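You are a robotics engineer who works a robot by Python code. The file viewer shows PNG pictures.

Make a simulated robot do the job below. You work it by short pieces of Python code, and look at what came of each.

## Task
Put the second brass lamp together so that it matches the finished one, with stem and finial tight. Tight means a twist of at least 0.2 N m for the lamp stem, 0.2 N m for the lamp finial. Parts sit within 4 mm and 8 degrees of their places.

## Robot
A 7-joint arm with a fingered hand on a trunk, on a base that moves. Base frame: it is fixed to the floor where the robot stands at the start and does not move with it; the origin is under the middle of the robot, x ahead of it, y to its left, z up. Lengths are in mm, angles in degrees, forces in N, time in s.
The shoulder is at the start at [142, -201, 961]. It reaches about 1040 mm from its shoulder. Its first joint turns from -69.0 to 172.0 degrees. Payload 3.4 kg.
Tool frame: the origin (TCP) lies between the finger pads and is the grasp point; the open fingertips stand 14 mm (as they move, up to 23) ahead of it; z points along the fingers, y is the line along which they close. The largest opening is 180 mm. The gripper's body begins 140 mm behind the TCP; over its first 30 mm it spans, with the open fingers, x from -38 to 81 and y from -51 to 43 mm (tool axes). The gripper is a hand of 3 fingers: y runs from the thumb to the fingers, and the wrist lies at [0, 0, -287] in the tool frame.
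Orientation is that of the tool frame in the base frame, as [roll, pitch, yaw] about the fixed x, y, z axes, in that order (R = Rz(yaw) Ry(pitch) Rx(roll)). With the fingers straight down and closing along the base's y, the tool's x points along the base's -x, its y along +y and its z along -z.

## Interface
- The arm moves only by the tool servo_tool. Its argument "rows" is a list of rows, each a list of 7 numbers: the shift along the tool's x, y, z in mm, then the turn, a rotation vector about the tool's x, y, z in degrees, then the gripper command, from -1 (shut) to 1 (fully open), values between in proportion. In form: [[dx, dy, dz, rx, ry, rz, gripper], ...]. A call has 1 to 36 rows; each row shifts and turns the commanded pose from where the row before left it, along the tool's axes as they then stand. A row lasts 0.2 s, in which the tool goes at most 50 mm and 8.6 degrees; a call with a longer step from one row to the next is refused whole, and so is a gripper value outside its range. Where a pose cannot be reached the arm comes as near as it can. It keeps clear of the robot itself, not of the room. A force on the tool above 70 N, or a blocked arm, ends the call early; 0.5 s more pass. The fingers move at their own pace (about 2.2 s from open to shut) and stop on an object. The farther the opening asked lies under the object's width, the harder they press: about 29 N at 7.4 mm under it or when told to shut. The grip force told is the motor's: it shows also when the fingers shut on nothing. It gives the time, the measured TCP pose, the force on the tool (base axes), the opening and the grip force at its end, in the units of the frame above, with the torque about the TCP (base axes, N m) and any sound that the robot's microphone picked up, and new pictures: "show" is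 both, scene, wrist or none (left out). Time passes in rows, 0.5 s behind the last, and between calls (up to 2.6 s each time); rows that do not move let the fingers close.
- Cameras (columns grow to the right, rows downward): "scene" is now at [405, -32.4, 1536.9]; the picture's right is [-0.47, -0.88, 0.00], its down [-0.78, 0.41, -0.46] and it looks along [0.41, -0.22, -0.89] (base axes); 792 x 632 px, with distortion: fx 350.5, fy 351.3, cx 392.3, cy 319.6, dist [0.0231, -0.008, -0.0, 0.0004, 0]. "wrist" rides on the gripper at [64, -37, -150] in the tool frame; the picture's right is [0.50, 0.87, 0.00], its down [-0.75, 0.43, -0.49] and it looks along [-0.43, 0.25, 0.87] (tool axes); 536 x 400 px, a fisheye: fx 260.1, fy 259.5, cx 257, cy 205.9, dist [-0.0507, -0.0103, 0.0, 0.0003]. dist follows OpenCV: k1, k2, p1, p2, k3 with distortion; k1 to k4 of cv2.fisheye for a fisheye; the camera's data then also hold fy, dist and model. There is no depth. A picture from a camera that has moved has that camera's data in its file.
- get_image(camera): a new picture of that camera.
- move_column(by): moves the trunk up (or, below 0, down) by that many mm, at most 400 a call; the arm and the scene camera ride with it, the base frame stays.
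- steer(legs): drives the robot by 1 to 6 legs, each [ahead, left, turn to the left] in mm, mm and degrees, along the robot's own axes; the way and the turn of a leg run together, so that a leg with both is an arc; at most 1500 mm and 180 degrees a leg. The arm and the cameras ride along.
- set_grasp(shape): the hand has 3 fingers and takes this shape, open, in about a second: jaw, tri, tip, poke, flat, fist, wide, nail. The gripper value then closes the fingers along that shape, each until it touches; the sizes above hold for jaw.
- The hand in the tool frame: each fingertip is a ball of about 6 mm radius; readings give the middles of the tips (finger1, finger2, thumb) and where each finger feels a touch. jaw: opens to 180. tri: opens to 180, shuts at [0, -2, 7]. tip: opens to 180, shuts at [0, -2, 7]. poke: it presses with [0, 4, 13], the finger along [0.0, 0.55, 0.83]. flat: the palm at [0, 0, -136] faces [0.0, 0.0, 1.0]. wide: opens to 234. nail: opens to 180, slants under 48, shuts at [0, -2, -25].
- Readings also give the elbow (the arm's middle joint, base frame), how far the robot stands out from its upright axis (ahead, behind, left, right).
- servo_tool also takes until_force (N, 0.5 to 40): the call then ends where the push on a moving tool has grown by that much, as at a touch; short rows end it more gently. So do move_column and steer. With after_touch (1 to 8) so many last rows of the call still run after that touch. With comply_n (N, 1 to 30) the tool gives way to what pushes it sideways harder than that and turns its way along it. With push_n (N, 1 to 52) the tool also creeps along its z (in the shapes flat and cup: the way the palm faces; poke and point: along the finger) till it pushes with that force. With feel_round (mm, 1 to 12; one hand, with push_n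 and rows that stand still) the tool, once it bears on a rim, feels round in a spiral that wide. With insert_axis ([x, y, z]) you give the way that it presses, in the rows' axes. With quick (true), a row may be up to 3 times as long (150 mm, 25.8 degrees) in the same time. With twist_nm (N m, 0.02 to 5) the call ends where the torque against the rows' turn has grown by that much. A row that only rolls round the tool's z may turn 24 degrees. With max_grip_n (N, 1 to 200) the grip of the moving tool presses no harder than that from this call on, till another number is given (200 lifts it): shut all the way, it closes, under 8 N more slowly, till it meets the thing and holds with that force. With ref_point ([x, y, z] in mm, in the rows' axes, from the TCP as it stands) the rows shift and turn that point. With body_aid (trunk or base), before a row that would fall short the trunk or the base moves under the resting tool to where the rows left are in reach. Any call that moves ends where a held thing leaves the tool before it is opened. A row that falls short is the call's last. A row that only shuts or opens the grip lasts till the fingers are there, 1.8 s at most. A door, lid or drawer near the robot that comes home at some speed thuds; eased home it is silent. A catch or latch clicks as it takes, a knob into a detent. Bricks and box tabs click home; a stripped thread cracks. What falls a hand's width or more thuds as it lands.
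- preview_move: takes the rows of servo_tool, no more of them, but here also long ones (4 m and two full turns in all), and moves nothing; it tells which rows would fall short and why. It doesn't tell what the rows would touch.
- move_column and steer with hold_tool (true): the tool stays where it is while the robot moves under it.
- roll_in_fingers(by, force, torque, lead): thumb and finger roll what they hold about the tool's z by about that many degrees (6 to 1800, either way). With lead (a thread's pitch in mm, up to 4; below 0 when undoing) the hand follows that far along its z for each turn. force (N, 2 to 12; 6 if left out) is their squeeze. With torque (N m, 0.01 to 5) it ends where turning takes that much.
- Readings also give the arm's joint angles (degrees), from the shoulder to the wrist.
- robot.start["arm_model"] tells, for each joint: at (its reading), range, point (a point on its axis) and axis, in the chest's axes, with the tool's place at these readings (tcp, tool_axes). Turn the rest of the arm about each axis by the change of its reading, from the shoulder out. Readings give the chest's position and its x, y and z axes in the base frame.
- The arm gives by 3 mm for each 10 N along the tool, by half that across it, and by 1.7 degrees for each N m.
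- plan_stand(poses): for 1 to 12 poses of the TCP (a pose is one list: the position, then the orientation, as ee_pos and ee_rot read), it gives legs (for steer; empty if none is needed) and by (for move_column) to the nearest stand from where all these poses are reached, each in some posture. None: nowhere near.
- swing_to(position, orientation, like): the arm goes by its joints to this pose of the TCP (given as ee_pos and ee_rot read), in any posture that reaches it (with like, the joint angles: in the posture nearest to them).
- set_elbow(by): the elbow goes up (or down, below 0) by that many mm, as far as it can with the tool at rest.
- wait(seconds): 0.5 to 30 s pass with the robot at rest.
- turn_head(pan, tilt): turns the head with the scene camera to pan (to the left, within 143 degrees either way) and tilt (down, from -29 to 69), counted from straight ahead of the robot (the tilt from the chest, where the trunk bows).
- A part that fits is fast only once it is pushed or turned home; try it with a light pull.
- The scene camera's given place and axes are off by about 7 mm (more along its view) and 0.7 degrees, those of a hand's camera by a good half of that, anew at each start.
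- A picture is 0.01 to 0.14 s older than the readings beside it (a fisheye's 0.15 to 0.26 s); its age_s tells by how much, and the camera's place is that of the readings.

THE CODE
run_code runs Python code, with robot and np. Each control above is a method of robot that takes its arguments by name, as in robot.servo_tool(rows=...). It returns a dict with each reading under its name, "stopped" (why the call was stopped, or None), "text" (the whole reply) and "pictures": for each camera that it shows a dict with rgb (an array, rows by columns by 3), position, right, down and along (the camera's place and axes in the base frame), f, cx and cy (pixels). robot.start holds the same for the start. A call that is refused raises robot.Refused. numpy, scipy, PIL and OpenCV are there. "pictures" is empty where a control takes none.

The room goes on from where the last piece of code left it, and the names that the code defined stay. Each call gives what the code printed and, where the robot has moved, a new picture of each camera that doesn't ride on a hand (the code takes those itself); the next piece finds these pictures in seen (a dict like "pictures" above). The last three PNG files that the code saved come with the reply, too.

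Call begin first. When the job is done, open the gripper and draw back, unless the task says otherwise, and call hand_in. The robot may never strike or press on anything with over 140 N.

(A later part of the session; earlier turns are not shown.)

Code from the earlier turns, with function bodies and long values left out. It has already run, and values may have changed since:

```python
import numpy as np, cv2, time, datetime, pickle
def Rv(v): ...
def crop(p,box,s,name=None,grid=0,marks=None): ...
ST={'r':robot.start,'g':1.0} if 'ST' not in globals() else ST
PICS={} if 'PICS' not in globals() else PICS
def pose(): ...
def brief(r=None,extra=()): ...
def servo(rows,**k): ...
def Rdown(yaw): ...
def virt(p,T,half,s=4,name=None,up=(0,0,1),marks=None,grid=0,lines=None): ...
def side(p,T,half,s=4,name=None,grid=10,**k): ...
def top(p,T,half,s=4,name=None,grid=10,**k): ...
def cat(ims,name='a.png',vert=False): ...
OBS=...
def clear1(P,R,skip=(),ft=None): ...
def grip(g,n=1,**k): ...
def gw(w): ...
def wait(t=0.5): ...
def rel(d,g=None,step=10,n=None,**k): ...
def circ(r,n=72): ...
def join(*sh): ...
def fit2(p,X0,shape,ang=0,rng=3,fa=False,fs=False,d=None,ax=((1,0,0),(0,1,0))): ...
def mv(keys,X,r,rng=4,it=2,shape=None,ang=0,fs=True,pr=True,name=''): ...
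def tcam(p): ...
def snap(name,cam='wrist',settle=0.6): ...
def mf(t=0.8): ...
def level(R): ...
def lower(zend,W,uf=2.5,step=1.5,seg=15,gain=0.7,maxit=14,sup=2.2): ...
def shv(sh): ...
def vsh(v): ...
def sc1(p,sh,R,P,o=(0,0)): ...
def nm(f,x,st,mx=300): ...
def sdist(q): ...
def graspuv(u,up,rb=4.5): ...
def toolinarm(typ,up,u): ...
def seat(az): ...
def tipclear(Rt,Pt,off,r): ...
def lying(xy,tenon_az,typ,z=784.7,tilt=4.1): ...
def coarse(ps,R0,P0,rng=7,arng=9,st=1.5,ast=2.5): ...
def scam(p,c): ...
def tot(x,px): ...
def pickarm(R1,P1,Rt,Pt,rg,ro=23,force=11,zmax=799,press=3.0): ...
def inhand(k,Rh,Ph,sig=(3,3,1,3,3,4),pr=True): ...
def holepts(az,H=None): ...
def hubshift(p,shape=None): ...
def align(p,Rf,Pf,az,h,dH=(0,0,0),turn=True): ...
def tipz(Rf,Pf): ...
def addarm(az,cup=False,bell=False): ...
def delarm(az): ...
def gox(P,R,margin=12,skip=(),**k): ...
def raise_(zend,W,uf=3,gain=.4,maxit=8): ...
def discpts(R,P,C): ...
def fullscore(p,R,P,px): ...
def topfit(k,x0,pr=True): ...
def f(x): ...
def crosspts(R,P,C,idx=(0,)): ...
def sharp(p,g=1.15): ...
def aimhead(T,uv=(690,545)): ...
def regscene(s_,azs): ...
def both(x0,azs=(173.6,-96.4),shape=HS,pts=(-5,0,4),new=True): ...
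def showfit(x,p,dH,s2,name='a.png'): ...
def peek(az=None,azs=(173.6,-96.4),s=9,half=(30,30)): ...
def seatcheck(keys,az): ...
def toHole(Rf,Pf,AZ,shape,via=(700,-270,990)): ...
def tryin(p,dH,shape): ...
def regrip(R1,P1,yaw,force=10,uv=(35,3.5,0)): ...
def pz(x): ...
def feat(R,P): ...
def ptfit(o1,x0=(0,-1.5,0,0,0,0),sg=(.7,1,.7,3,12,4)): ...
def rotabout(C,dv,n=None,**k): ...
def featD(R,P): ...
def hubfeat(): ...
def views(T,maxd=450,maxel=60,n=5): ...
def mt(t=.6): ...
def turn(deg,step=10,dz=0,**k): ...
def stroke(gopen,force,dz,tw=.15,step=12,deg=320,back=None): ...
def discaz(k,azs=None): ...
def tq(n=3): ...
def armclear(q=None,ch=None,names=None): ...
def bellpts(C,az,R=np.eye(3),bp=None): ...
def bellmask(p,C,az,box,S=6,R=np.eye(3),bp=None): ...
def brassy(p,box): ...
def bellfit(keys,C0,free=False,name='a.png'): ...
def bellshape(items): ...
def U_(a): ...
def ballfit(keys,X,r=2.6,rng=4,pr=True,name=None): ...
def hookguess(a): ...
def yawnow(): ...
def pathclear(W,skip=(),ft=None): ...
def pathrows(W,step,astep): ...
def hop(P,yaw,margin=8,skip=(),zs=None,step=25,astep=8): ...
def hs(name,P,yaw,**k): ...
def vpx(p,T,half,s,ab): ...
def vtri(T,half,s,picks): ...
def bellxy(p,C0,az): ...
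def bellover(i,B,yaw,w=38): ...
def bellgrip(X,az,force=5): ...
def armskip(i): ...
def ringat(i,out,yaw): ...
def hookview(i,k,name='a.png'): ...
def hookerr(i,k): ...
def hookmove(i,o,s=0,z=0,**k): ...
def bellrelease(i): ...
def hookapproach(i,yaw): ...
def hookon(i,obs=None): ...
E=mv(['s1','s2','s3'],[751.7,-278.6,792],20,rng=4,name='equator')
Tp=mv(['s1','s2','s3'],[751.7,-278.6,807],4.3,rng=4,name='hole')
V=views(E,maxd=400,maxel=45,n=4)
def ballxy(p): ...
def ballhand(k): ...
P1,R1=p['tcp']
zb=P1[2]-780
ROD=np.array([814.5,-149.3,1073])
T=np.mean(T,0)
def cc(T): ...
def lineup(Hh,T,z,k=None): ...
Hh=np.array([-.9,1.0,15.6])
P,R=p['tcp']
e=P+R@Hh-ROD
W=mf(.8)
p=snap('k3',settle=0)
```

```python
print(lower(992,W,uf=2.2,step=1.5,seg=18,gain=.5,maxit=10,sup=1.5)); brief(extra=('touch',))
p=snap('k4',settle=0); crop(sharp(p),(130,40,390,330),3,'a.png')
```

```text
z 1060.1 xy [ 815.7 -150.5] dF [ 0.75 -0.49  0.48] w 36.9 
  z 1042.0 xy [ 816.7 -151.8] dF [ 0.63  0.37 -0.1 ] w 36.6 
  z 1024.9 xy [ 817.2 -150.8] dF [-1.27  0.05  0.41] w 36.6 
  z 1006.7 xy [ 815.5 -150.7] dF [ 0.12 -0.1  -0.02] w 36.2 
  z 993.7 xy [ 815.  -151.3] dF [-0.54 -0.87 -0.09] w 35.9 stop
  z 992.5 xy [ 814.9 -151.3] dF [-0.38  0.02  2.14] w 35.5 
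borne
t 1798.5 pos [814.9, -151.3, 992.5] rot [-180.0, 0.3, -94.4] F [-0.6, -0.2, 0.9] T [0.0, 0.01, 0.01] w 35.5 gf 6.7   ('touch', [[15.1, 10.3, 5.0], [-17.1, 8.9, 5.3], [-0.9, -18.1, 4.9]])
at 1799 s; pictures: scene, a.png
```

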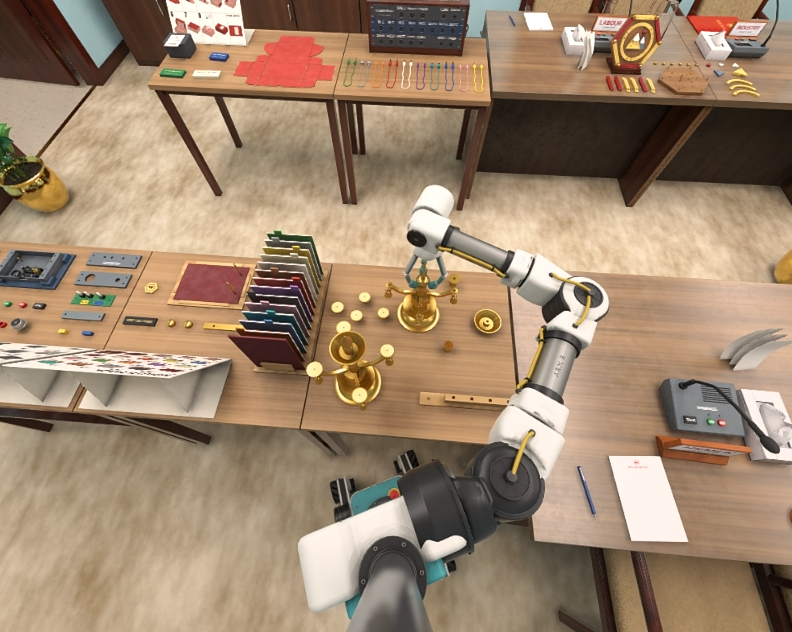

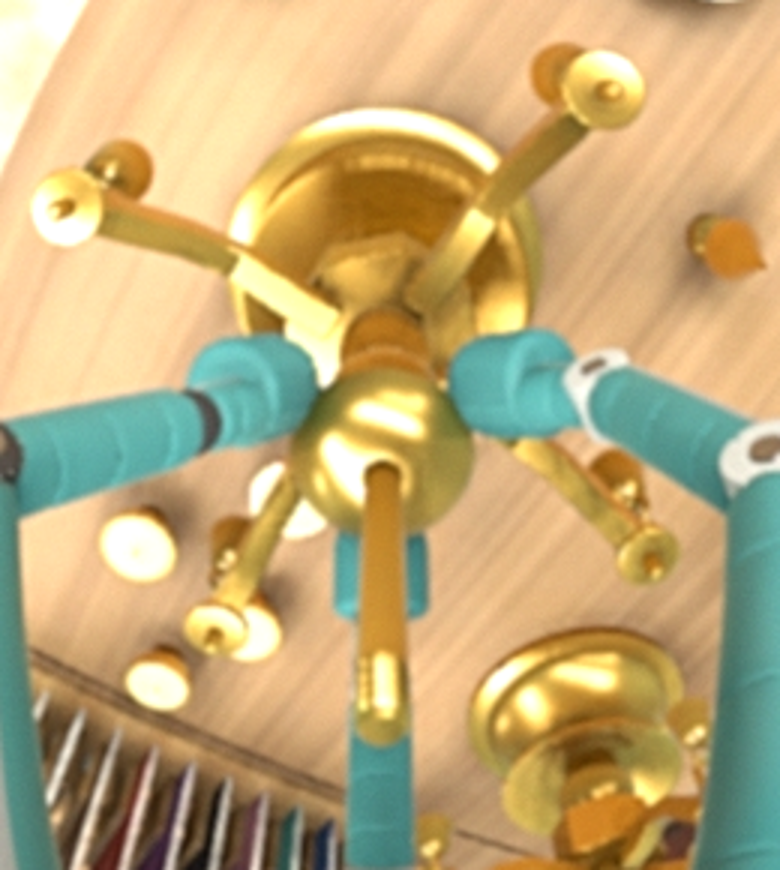

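```python
rel([0,0,.6],n=1); grip(gw(60),3); snap('k5'); r=rel([0,0,125],step=12); 
OBS['L2ball']=(814.3,-150.2,21,980,1004)
TR=np.array([934.9,-285.6,821]); print(OBS['trumpet'])
hs('s1',[934,-290,875],60); print(armclear()); hs('s2',[934,-290,875],180); hs('s3',[945,-300,875],300); print(ST['r']['joint angles'],armclear())
E=mv(['s1','s2','s3'],TR,21,rng=4,name='rim'); Tp=mv(['s1','s2','s3'],TR,3.8,rng=4,name='hole')
V=views(E-[0,0,20],maxd=400,maxel=50,n=4); print(V)
cat([cat([top(sharp(PICS[k]),Tp,(26,26),7,marks=np.vstack([Tp+np.c_[circ(3.8,12)[0],np.zeros(12)],E+np.c_[circ(21,24)[0],np.zeros(24)]])) for k in ('s1','s2','s3')],None),cat([side(sharp(PICS[j]),[*E[:2],802],(26,36),6) for _,j,_,_ in V],None)],'a.png',vert=True)
```

```text
(935, -286, 21, 770, 823)
(128.9, 'L2rod')
Traceback (most recent call last):
  File "code223", line 4, in <module>
    hs('s1',[934,-290,875],60); print(armclear()); hs('s2',[934,-290,875],180); hs('s3',[945,-300,875],300); print(ST['r']['joint angles'],armclear())
                                                                                ~~^^^^^^^^^^^^^^^^^^^^^^^^^
Exception: would fall short: row 16 (row 16: joint 7 at its end (1 is at the shoulder); short by 1.0 mm and 7.0 degrees; another posture of the arm reaches the last pose; with body_aid the robot looks for a place from which the rows are in reach)
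fingertips at the last pose, as now bent (base frame): [[944.0, -336.0, 867.0], [913.0, -282.0, 867.0], [976.0, -282.0, 868.0]]
at 1816 s; pictures: scene
```

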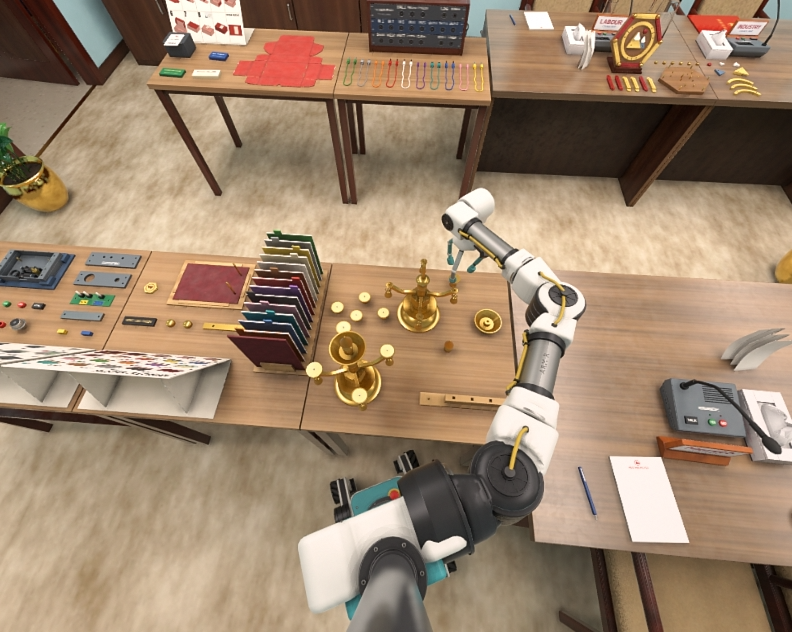

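```python
hs('s3',[934,-290,875],255); print(ST['r']['joint angles'],armclear())
E=mv(['s1','s2','s3'],TR,21,rng=4,name='rim'); Tp=mv(['s1','s2','s3'],TR,3.8,rng=4,name='hole')
V=views(E-[0,0,20],maxd=400,maxel=50,n=4); print(V)
cat([cat([top(sharp(PICS[k]),Tp,(26,26),7,marks=np.vstack([Tp+np.c_[circ(3.8,12)[0],np.zeros(12)],E+np.c_[circ(21,24)[0],np.zeros(24)]])) for k in ('s1','s2','s3')],None),cat([side(sharp(PICS[j]),[*E[:2],802],(26,36),6) for _,j,_,_ in V],None)],'a.png',vert=True)
```

```text
[81.6, 51.4, -87.0, 66.1, 85.9, -82.9, -131.6] (131.7, 'L2rod')
rim [ 936.06 -285.33  819.94] err [0.4, 0.8, 0.7] r [21.1, 20.8, 21.1]
hole [ 936.17 -285.33  819.41] err [0.2, 0.7, 0.6] r [3.9, 4.1, 4.0]
[(369, 'g1', 328, 27), (371, 'g0', 328, 28), (387, 't', 319, 34), (433, 'g3', 354, 35)]
at 1819 s; pictures: scene, a.png
```

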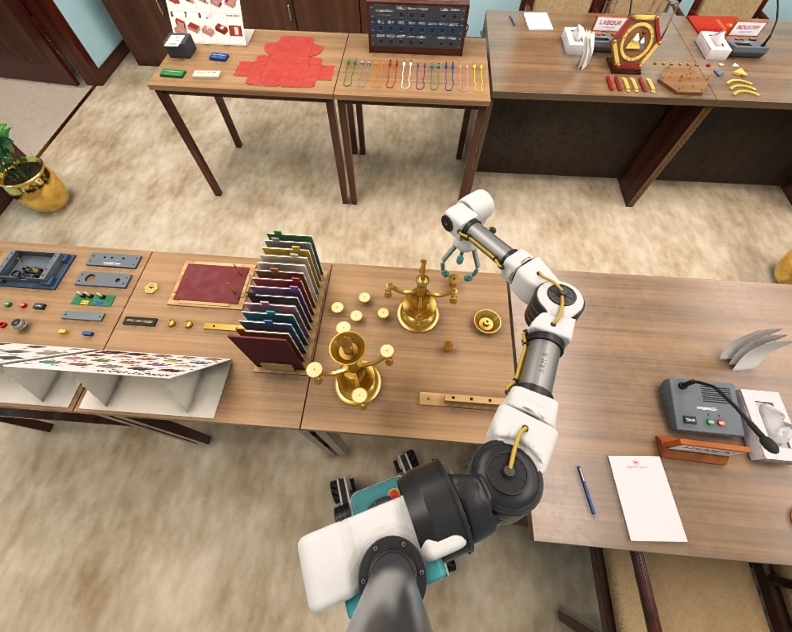

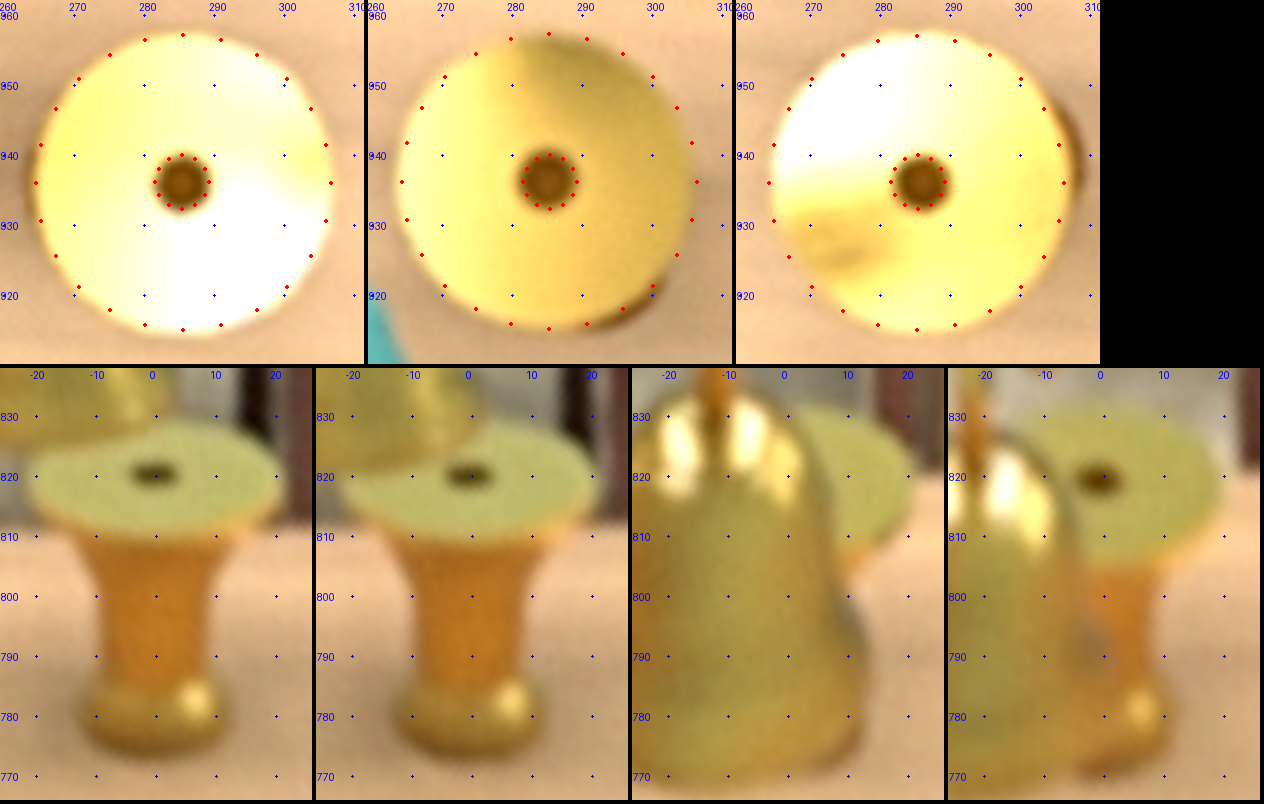

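```python
def roundover(name,C,shape,ztcp,yaw,w,hov=24,margin=5):
    C=np.array(C,float); grip(gw(w),2); hop([C[0],C[1],C[2]+hov],yaw,skip=(name,),margin=margin); level(Rdown(yaw))
    p=snap('t'); P,R=p['tcp']; X=fit2(p,C,shape,rng=3.5)[0]; c=clear1([X[0],X[1],ztcp],R,skip=(name,)); print('top',X,'d',X-P,c,armclear())
    if c[0]<margin: raise Exception('close')
    rel([*(X-P)[:2],0],n=1); r=rel([0,0,ztcp-P[2]],step=3,until_force=2.2); brief(extra=('touch',))
    if r['stopped']: raise Exception('stop')
    p=snap('g0'); P,R=p['tcp']; X=fit2(p,X,shape,rng=3)[0]; print('in tool',R.T@(X-P)); return X
def roundgrip(X,shape,wpre,force,lift=40):
    P0,R0=PICS['g0']['tcp']; d=X-P0; rel([d[0],d[1],0],n=1); grip(gw(wpre),2)
    grip(-1,1,max_grip_n=min(5,force)); grip(-1,4)
    if force>5: grip(-1,3,max_grip_n=force)
    brief(extra=('touch','fingertips','mean force'))
    p=snap('g1',settle=0); z0=(p['tcp'][0][2]+P0[2])/2
    rel([0,0,lift],step=5); snap('g2'); brief(extra=('touch',)); print(mf(.6),'z0',z0)
    for k in ('g0','g1','g2'): print(k,fit2(tcam(PICS[k]),[0,0,z0-X[2]],shape,rng=3)[0])
    cat([crop(sharp(PICS[k]),(190,130,330,270),3.6) for k in ('g0','g1','g2')],'a.png'); return z0
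SH=join(circ(21),circ(4,24))
X=roundover('trumpet',[936.1,-285.3,820],SH,801.5,200,56)
z0=roundgrip(X,SH,34,10)
```

```text
top [ 935.13 -285.68  820.  ] d [ -1.8   -1.   -23.69] (47.2, 'hung3') (112.7, 'L2rod')
t 1827.0 pos [934.8, -286.4, 802.5] rot [-179.7, -0.3, -160.2] F [0.5, -0.5, 0.3] T [0.01, 0.0, 0.02] w 56.3 gf 0.1   ('touch', None)
in tool [ -0.54   0.33 -17.65]
t 1833.3 pos [934.6, -285.9, 802.8] rot [-179.7, -0.3, -160.2] F [0.4, -0.6, -1.4] T [-0.04, -0.02, 0.02] w 19.9 gf 7.0   ('touch', [[10.0, 5.6, 5.4], [-9.9, 7.4, 5.5], [0.8, -10.0, 5.0]]) ('fingertips', [[12.5, 7.8, 7.0], [-13.8, 8.9, 7.2], [0.8, -15.4, 6.6]]) ('mean force', [-0.03, 0.02, -0.36])
t 1836.2 pos [935.7, -286.4, 843.8] rot [-179.7, -0.3, -160.2] F [-0.4, -0.1, -1.1] T [0.01, -0.02, -0.02] w 19.8 gf 10.3   ('touch', [[10.0, 6.0, 4.9], [-9.6, 7.4, 4.9], [1.2, -11.3, 4.9]])
[-0.14 -0.38 -1.88] z0 802.4279941976713
g0 [ -0.55   0.38 -17.57]
g1 [ -0.2    0.53 -17.57]
g2 [ -0.54   0.7  -17.57]
at 1837 s; pictures: scene, a.png
```

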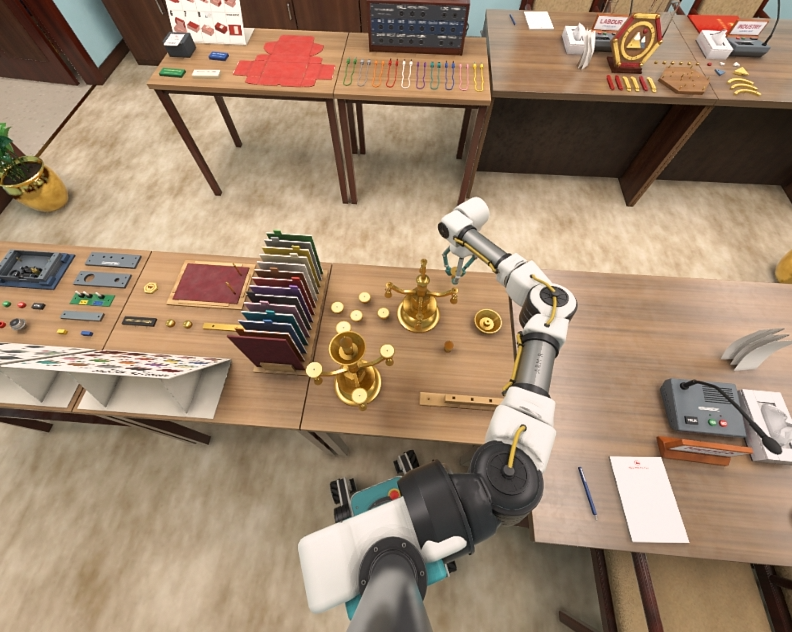

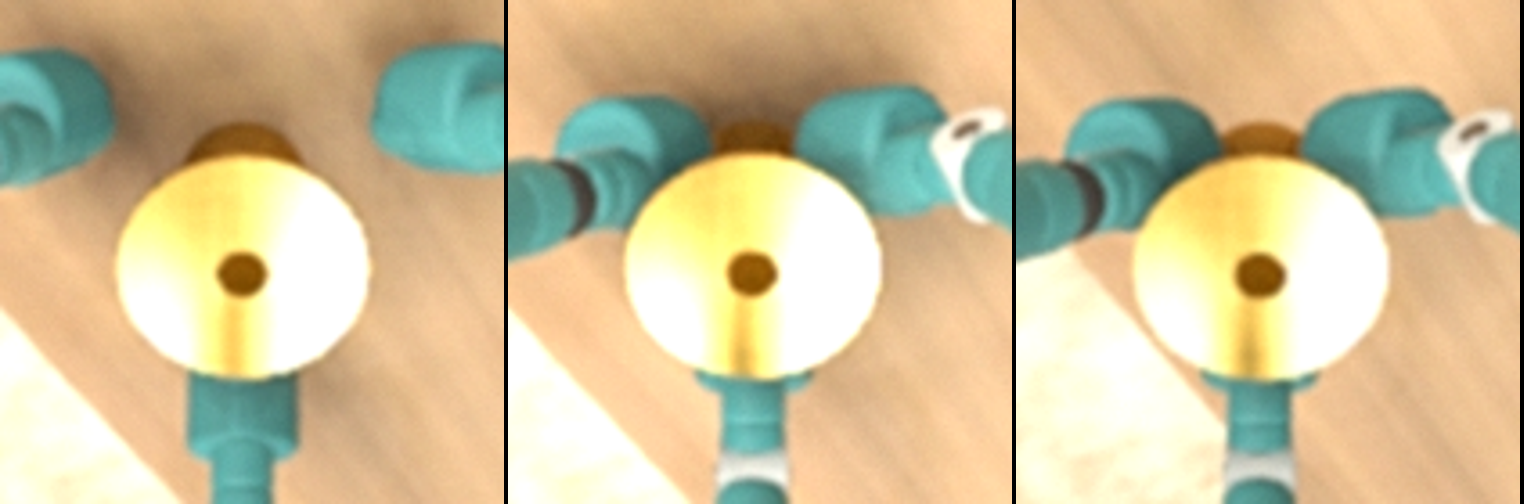

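```python
del OBS['trumpet']
hop([*ROD[:2],1145],200,zs=[1145]); p=snap('k0'); print(fit2(tcam(p),[0,0,-17.6],SH,rng=3)[0],ST['r']['touch'])
Xr=fit2(p,ROD,circ(3.3,24),rng=2.5)[0]; print(Xr)
top(sharp(p),ROD,(15,15),14,'a.png',grid=5,marks=Xr+np.c_[circ(3.3,12)[0],np.zeros(12)])
```

```text
[ -0.59   0.42 -17.6 ] [[9.9, 5.1, 5.1], [-10.5, 6.4, 5.0], [0.5, -10.5, 4.9]]
[ 815.42 -149.62 1073.  ]
at 1843 s; pictures: scene, a.png
```

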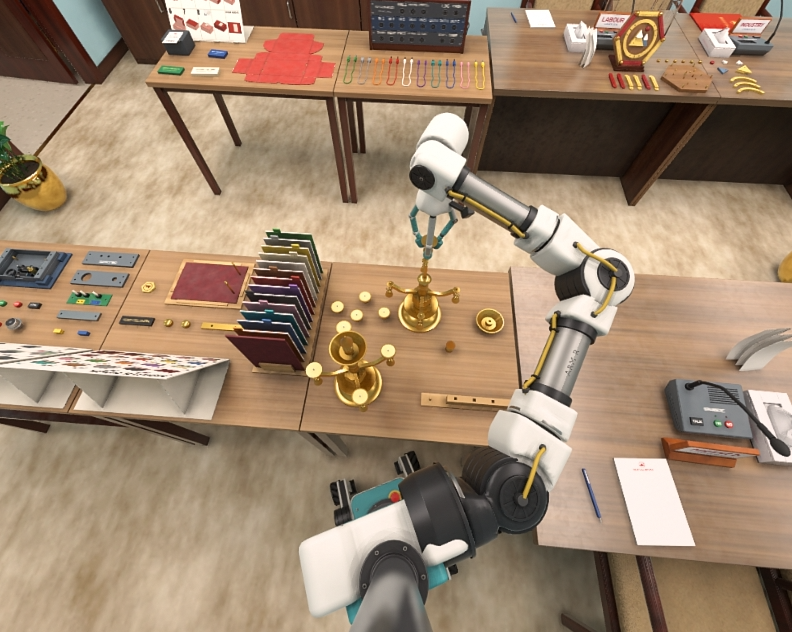

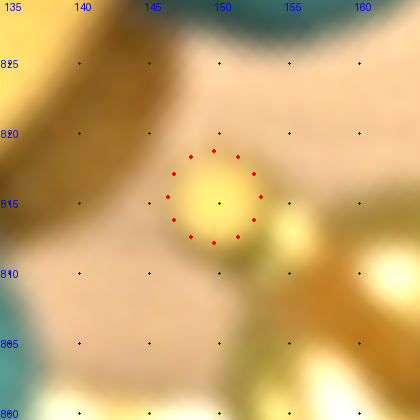

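```python
Xr=np.array([815.1,-149.7,1073]); Hh=np.array([-.3,.4,22.4]); lineup(Hh,Xr,1102,'k0'); p=snap('k2'); P,R=p['tcp']; e=P+R@Hh-Xr; print(e)
rel([-e[0]*.6,-e[1]*.6,0],n=1); W=mf(.8); print(W)
r=rel([0,0,-16],step=.8,until_force=1.8); brief(); F=mf(.6)-W; print(F)
if not r['stopped']: print(lower(1020,W,uf=2.2,step=1.5,seg=18,gain=.5,maxit=10,sup=1.5)); brief(extra=('touch',))
p=snap('k4',settle=0); crop(sharp(p),(130,40,390,330),3,'a.png')
```

```text
[-0.33 -0.67  5.62]
[-0.19 -0.19 -1.7 ]
t 1851.0 pos [813.8, -150.6, 1092.3] rot [-179.8, 0.0, -160.1] F [0.8, -1.2, -2.7] T [-0.04, 0.01, -0.01] w 19.9 gf 10.6 STOP: stopped in row 13: the force on the tool changed by as much as was asked; the commanded pose now lies on the row's line, as far along as the tool got
[ 0.7  -0.55 -0.1 ]
at 1852 s; pictures: scene, a.png
```

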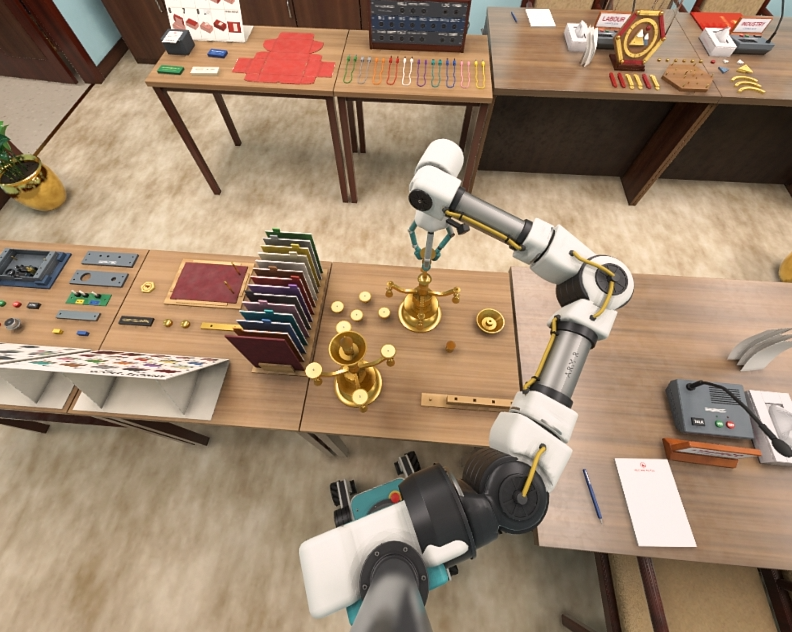

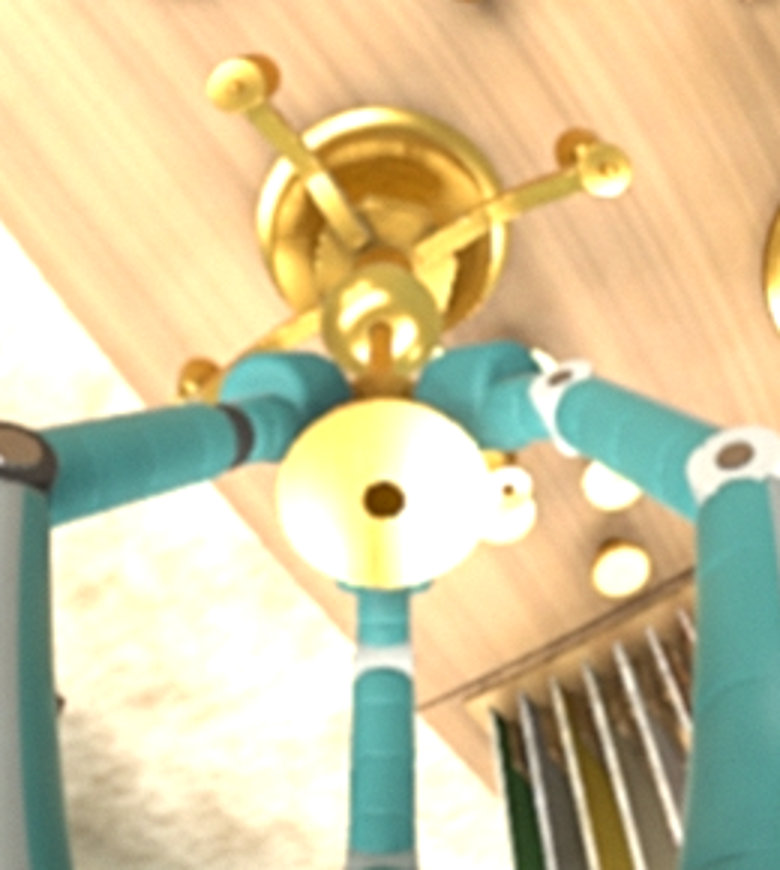

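```python
rel([.6,-.4,0],n=1)
print(lower(1020,W,uf=2.4,step=1.3,seg=15,gain=.5,maxit=12,sup=1.8)); brief(extra=('touch',))
p=snap('k4',settle=0); crop(sharp(p),(130,40,390,330),3,'a.png')
```

```text
z 1080.1 xy [ 815.4 -149.9] dF [-0.75 -1.11  0.94] w 20.2 stop
  z 1067.2 xy [ 814.5 -148.9] dF [ 0.55 -0.58  0.32] w 19.9 
  z 1051.4 xy [ 814.7 -150.5] dF [0.32 0.28 0.2 ] w 19.7 
  z 1036.7 xy [ 815.3 -150.5] dF [0.32 0.2  0.34] w 19.7 
  z 1022.7 xy [ 815.3 -151.1] dF [0.07 0.18 0.19] w 19.2 
  z 1020.9 xy [ 815.1 -151.3] dF [0.   0.23 0.03] w 19.2 
  z 1018.8 xy [ 814.1 -150.5] dF [ 0.45 -0.06  1.73] w 19.1 
end
t 1873.7 pos [814.1, -150.5, 1018.8] rot [-179.9, 0.0, -160.0] F [1.1, -0.1, 0.0] T [0.03, -0.04, 0.03] w 19.1 gf 9.8   ('touch', [[8.6, 5.2, 4.7], [-9.5, 5.9, 5.1], [0.7, -9.9, 5.0]])
at 1874 s; pictures: scene, a.png
```

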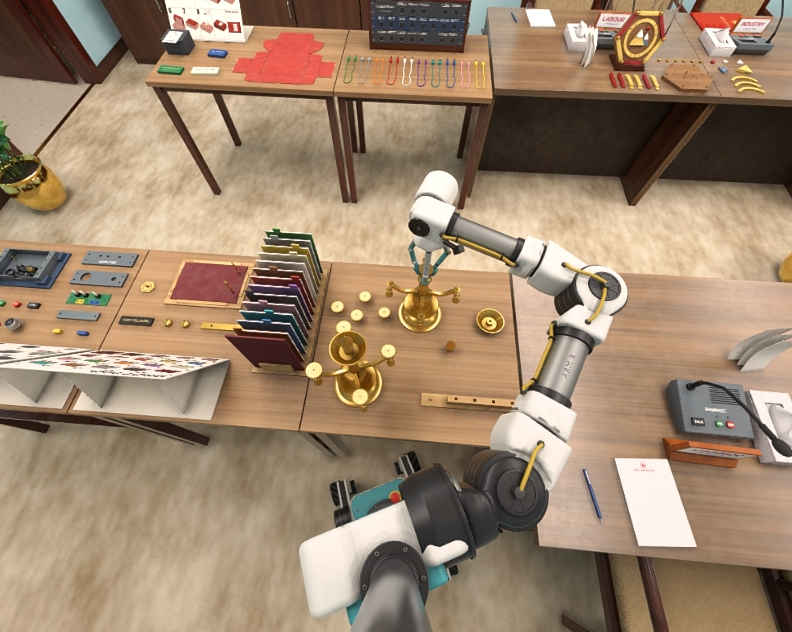

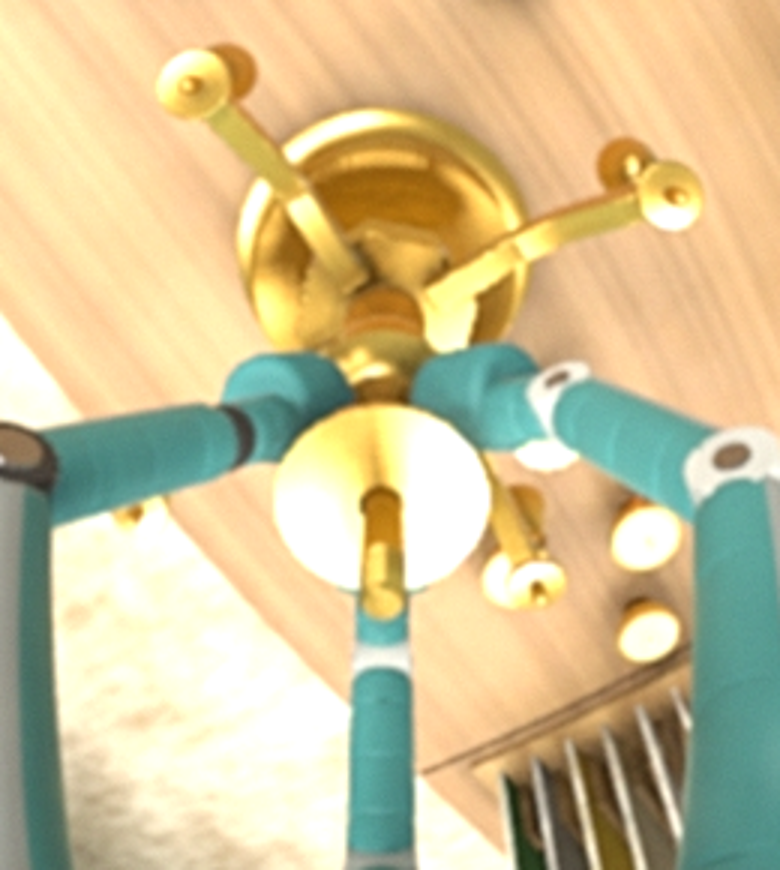

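```python
grip(gw(40),2); grip(gw(62),2); snap('k5'); r=rel([0,0,95],step=10); snap('k6')
OBS['L2trumpet']=(814.5,-150.2,22,1000,1043)
hs('k7',[790,-200,1115],90)
mv(['k5','k6','k7'],[814.5,-150.2,1041],21,rng=4,name='trumpet top')
BW=np.array([770.4,-383.5,805]); grip(gw(110),2)
hs('s1',[770,-384,870],60); print(armclear(),ST['r']['elbow']); hs('s2',[770,-384,870],150); hs('s3',[770,-384,870],240); print(ST['r']['joint angles'],armclear())
E=mv(['s1','s2','s3'],BW,45,rng=4,name='rim'); Tp=mv(['s1','s2','s3'],BW,3.8,rng=5,name='hole')
V=views(E-[0,0,12],maxd=400,maxel=50,n=3); print(V)
cat([cat([top(sharp(PICS[k]),E,(52,52),4.5,marks=np.vstack([Tp+np.c_[circ(3.8,12)[0],np.zeros(12)],E+np.c_[circ(45,36)[0],np.zeros(36)]])) for k in ('s1','s2','s3')],None),cat([side(sharp(PICS[j]),[*E[:2],797],(52,40),4.5) for _,j,_,_ in V],None)],'a.png',vert=True)
```

```text
trumpet top [ 814.67 -150.32 1040.48] err [0.3, 0.4, 0.3] r [21.0, 21.1, 20.9]
(178.9, 'arm-97_8') [442.5, -541.5, 1240.2]
[82.0, 80.9, -94.3, 104.6, 84.7, -77.4, -107.0] (177.4, 'arm-97_8')
rim [ 768.32 -383.87  805.41] err [0.5, 0.8, 0.6] r [45.4, 45.0, 45.2]
hole [ 768.38 -383.85  800.78] err [0.5, 0.7, 0.6] r [3.9, 4.1, 4.0]
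[(420, 'e1', 289, 46), (425, 'g3', 278, 49), (457, 'n1', 375, 35)]
at 1897 s; pictures: scene, a.png
```

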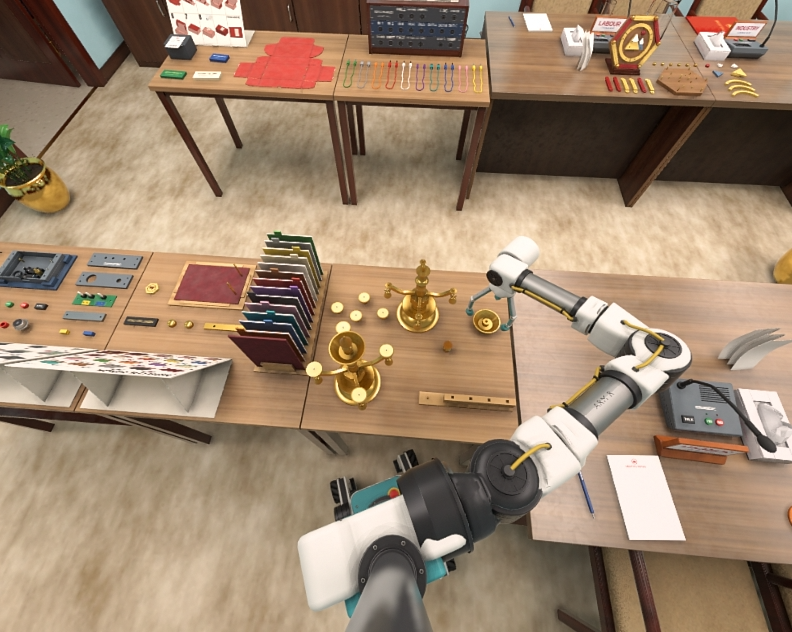

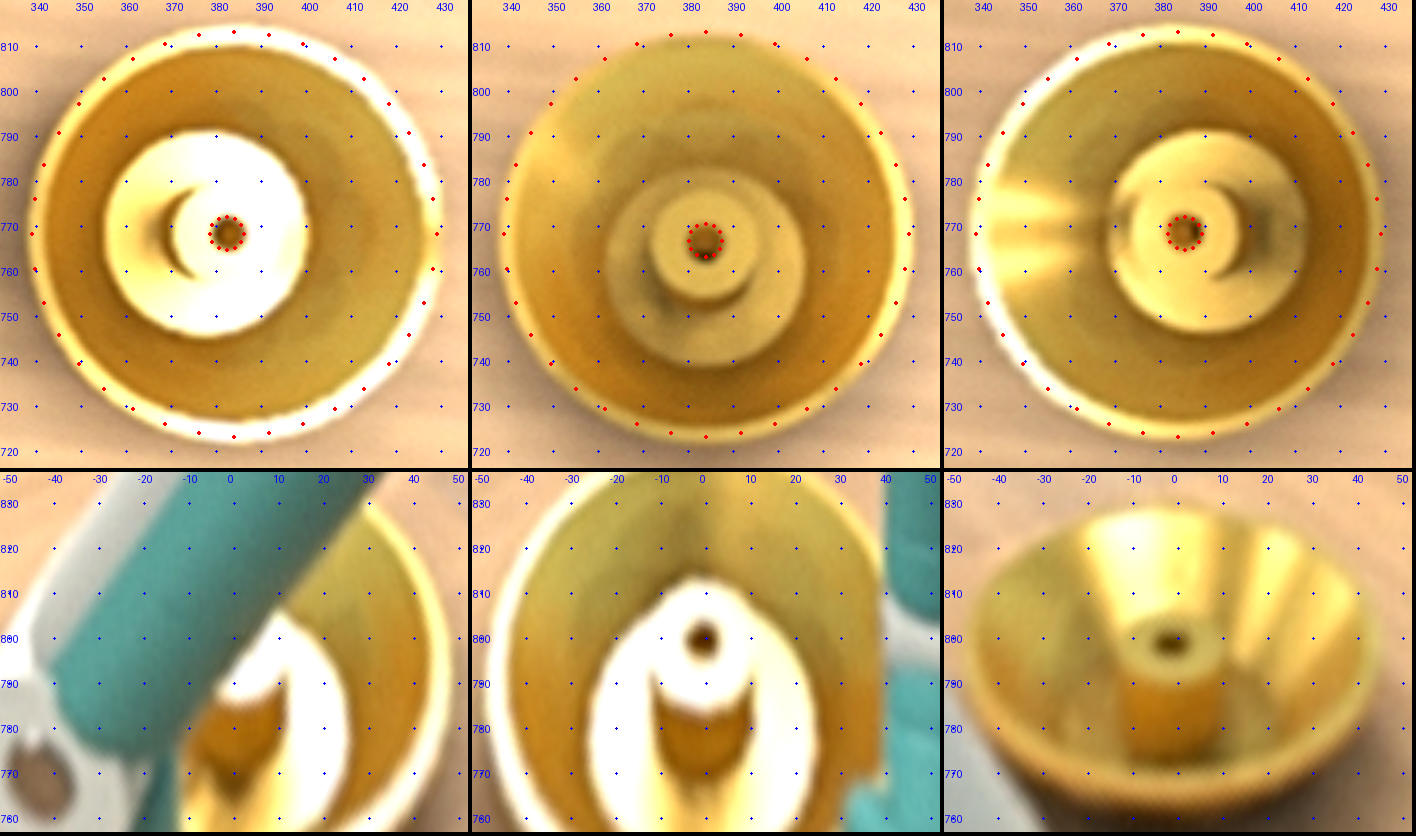

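```python
SB=join(circ(12,48),circ(4,24))
X=roundover('bowl',[768.35,-383.85,800.8],SB,801.5,150,31,hov=28)
z0=roundgrip(X,SB,27,12)
```

```text
top [ 768.16 -384.43  800.8 ] d [ -0.11   0.11 -27.13] (75.5, 'hung3') (145.9, 'arm-97_8')
t 1904.6 pos [768.5, -385.5, 802.6] rot [-179.8, 0.0, 150.3] F [0.1, 0.2, 0.3] T [0.0, 0.0, -0.02] w 30.4 gf 0.1   ('touch', None)
in tool [ 0.88 -0.11  0.96]
t 1909.7 pos [767.6, -384.1, 801.2] rot [-179.9, 0.0, 150.3] F [-1.0, -0.1, -0.1] T [0.04, -0.05, -0.04] w 19.9 gf 12.5   ('touch', [[10.1, 5.4, 7.5], [-11.6, 5.7, 7.6], [0.6, -11.4, 7.1]]) ('fingertips', [[12.5, 6.9, 6.7], [-12.9, 7.6, 6.9], [0.2, -15.8, 7.0]]) ('mean force', [-0.64, -0.13, -0.13])
t 1912.5 pos [767.5, -383.7, 841.4] rot [-179.9, 0.0, 150.3] F [-0.5, -0.1, -2.5] T [0.01, -0.05, -0.01] w 19.7 gf 11.7   ('touch', [[9.9, 4.1, 7.2], [-10.9, 4.5, 7.1], [0.4, -12.0, 6.6]])
[-0.06  0.07 -3.02] z0 801.8404546263447
g0 [ 0.86 -0.09  1.04]
g1 [-0.47 -0.78  1.04]
g2 [-0.18 -1.19  1.04]
at 1913 s; pictures: scene, a.png
```

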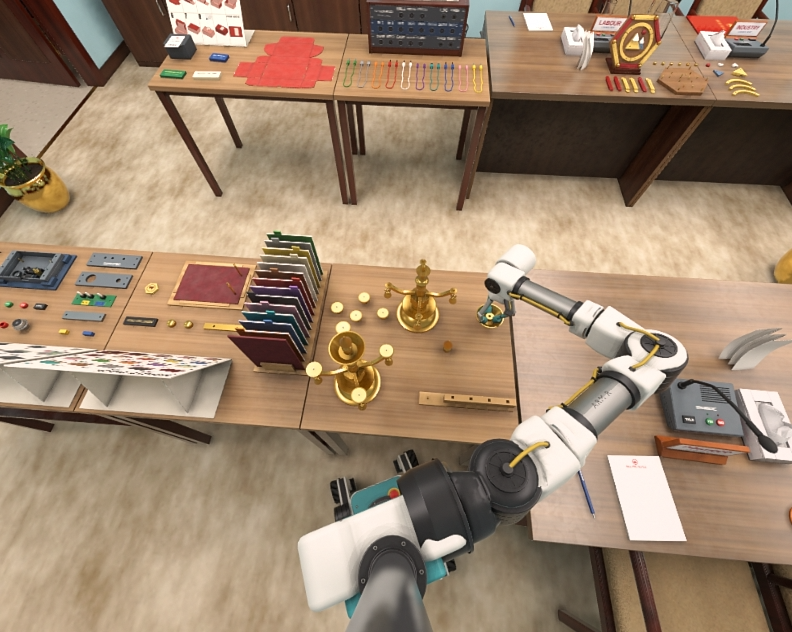

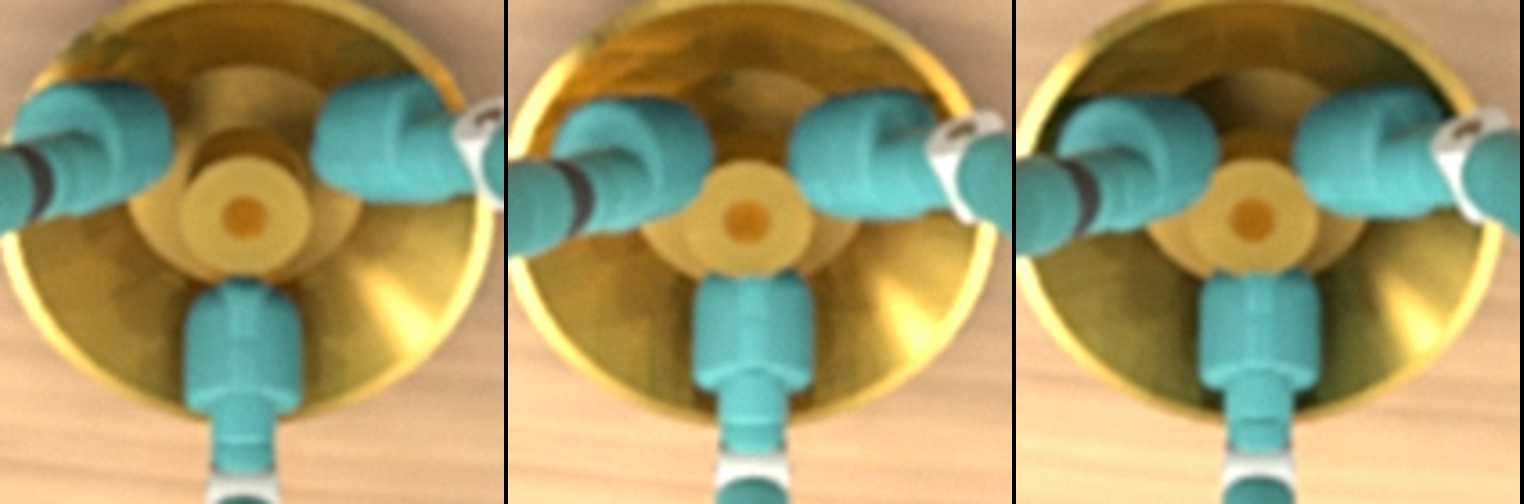

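```python
del OBS['bowl']
ROD=np.array([814.9,-149.9,1073])
hop([*ROD[:2],1125],150,zs=[1125]); p=snap('k0'); Hh=fit2(tcam(p),[0,0,1.0],SB,rng=3)[0]; Rm_=fit2(tcam(p),[0,0,-3.6],circ(45),rng=3)[0]; print(Hh,Rm_,ST['r']['touch'])
Hh=np.array([Hh[0],Hh[1],21.8]); lineup(Hh,ROD,1102,'k0'); p=snap('k2'); P,R=p['tcp']; e=P+R@Hh-ROD; print(e)
rel([-e[0]*.6,-e[1]*.6,0],n=1); W=mf(.8); print(W)
r=rel([0,0,-15],step=.8,until_force=1.8); brief(); F=mf(.6)-W; print(F)
p=snap('k4',settle=0); crop(sharp(p),(130,40,390,330),3,'a.png')
```

```text
[-0.28 -1.78  1.  ] [ 0.11 -1.65 -3.6 ] [[10.6, 2.6, 7.2], [-10.8, 5.3, 6.9], [0.6, -11.5, 6.7]]
[ 0.37 -0.89  6.51]
[-0.21  0.25 -2.84]
t 1927.1 pos [816.5, -148.6, 1085.2] rot [179.9, 0.1, 150.0] F [-0.7, 0.5, -3.1] T [-0.03, 0.0, -0.01] w 19.6 gf 11.6  
[-0.1   0.02  0.5 ]
at 1928 s; pictures: scene, a.png
```

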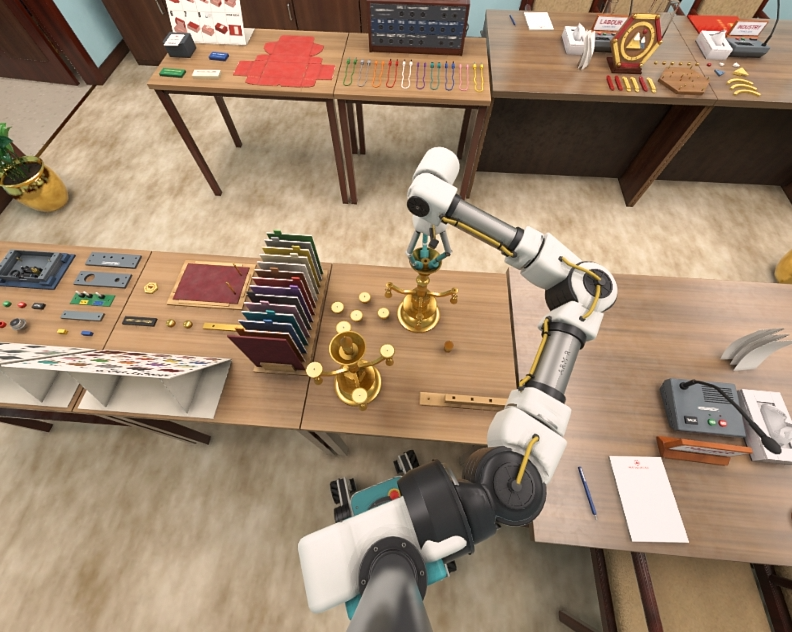

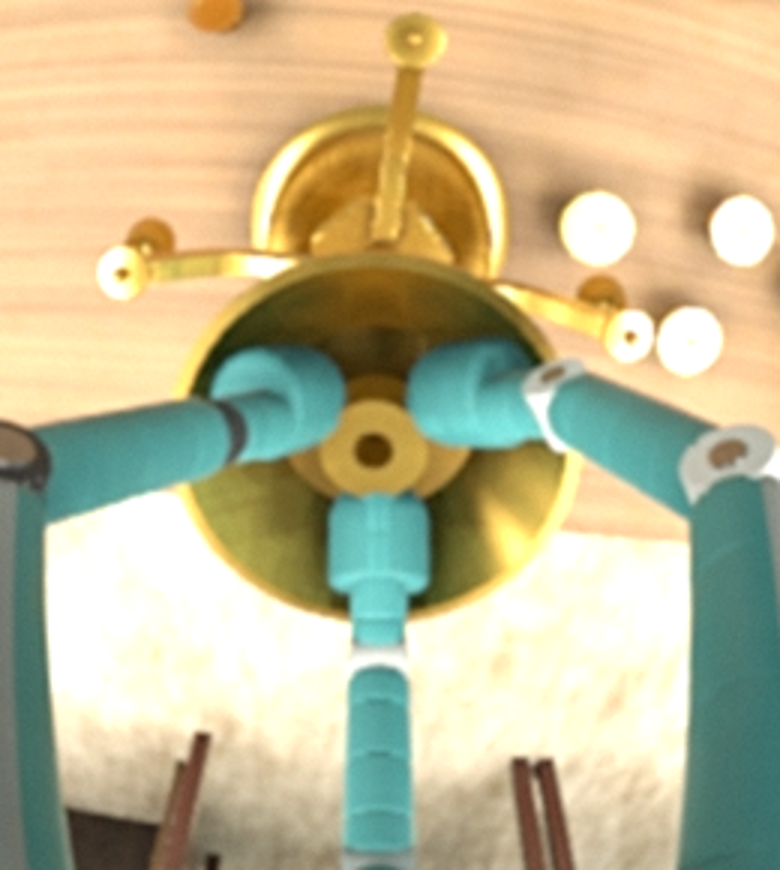

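```python
res=lower(1056,W,uf=2.6,step=1.2,seg=12,gain=.5,maxit=8,sup=2.2); print(res); brief(extra=('touch',))
p=snap('k4',settle=0)
if res=='borne' and pose()[0][2]<1066:
    grip(gw(31),3); r=rel([0,0,55],step=5,until_force=2.5); brief(); snap('k5')
cat([crop(sharp(PICS[k]),(150,70,370,290),3) for k in ('k4','k5')],'a.png')
```

```text
z 1075.3 xy [ 815.8 -148.1] dF [ 0.36 -0.3  -0.25] w 21.3 
  z 1063.8 xy [ 815.5 -147.7] dF [-0.51  0.08  3.14] w 21.1 
borne
t 1934.6 pos [815.3, -147.6, 1063.8] rot [179.9, 0.2, 150.0] F [-0.8, 0.3, 1.9] T [0.02, 0.0, -0.02] w 21.1 gf 12.1   ('touch', [[9.6, 2.9, 7.1], [-11.0, 3.3, 6.8], [0.3, -12.7, 5.7]])
t 1938.9 pos [815.0, -147.7, 1118.0] rot [179.9, 0.1, 150.0] F [-0.3, 0.7, -0.2] T [-0.02, 0.0, -0.04] w 31.1 gf 0.0
at 1940 s; pictures: scene, a.png
```

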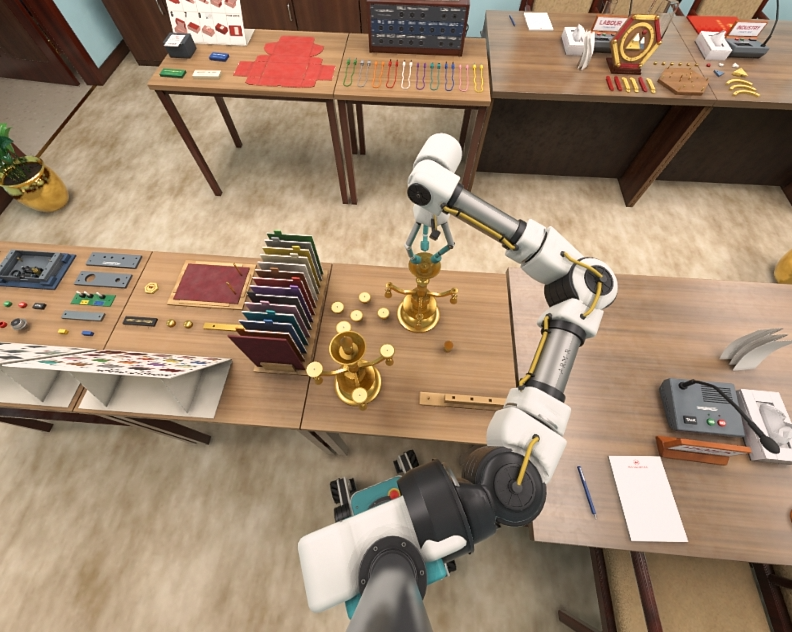

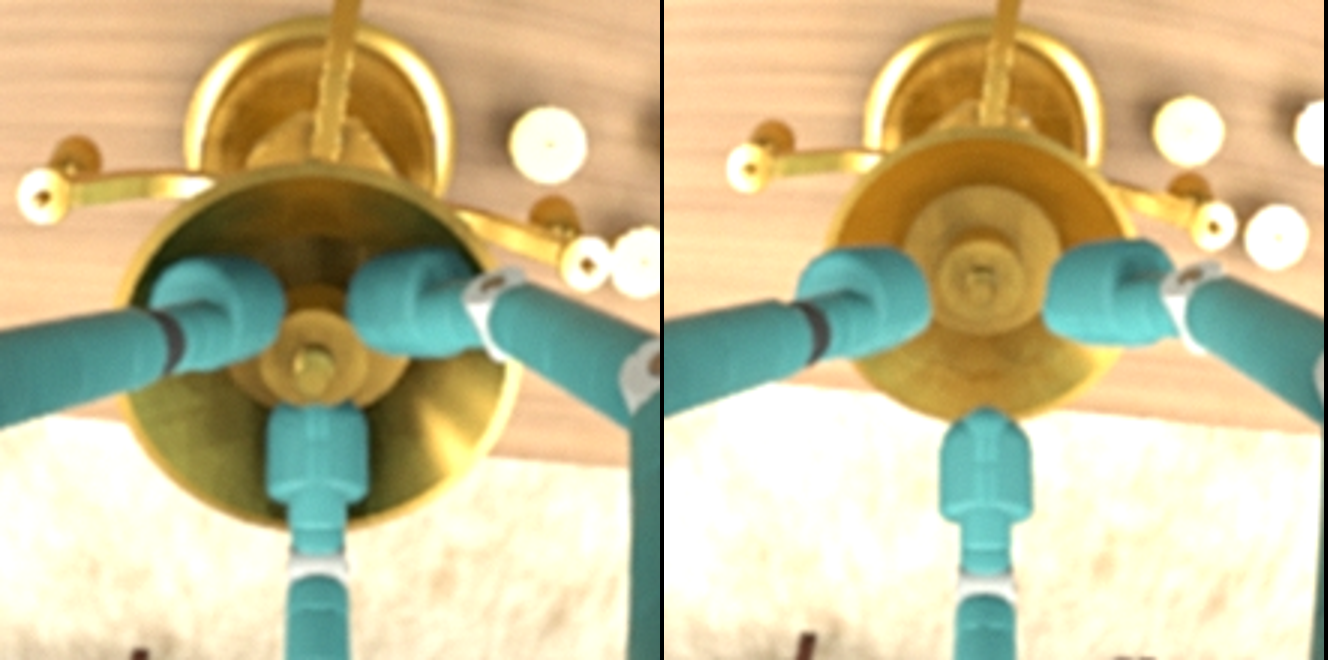

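```python
OBS['L2bowl']=(814.9,-150,46,1040,1068)
grip(gw(70),2)
hs('s1',[672,-290,890],60); hs('s2',[640,-270,890],160); hs('s3',[660,-270,890],270); print(ST['r']['joint angles'],armclear(),ST['r']['elbow'])
FN=ballfit(['s1','s2','s3'],[672,-245,813],r=14,rng=5)[0]
V=views([672,-245,810],maxd=400,maxel=55,n=7); print(V)
cat([cat([side(sharp(PICS[j]),[*FN[:2],812],(24,44),6) for _,j,_,_ in V[:5]],None),cat([virt(sharp(PICS[k]),FN,(32,32),6,marks=[FN,[*FN[:2],845],[*FN[:2],780]]) for k in ('s1','s2','s3')],None)],'a.png',vert=True)
```

```text
[69.2, 84.0, -78.0, 132.5, 80.7, -84.1, -112.9] (130.5, 'L2bowl') [427.9, -548.3, 1226.3]
ball [ 679.3  -240.62  810.89] [0.6, 0.6, 0.7] r 161.6 az -146.2
[(221, 'i6', 190, 31), (237, 'i5', 196, 34), (251, 'i4', 201, 37), (266, 'i3', 209, 38), (277, 'i1', 214, 40), (290, 'g0', 203, 46), (290, 'g1', 202, 46)]
at 1955 s; pictures: scene, a.png
```

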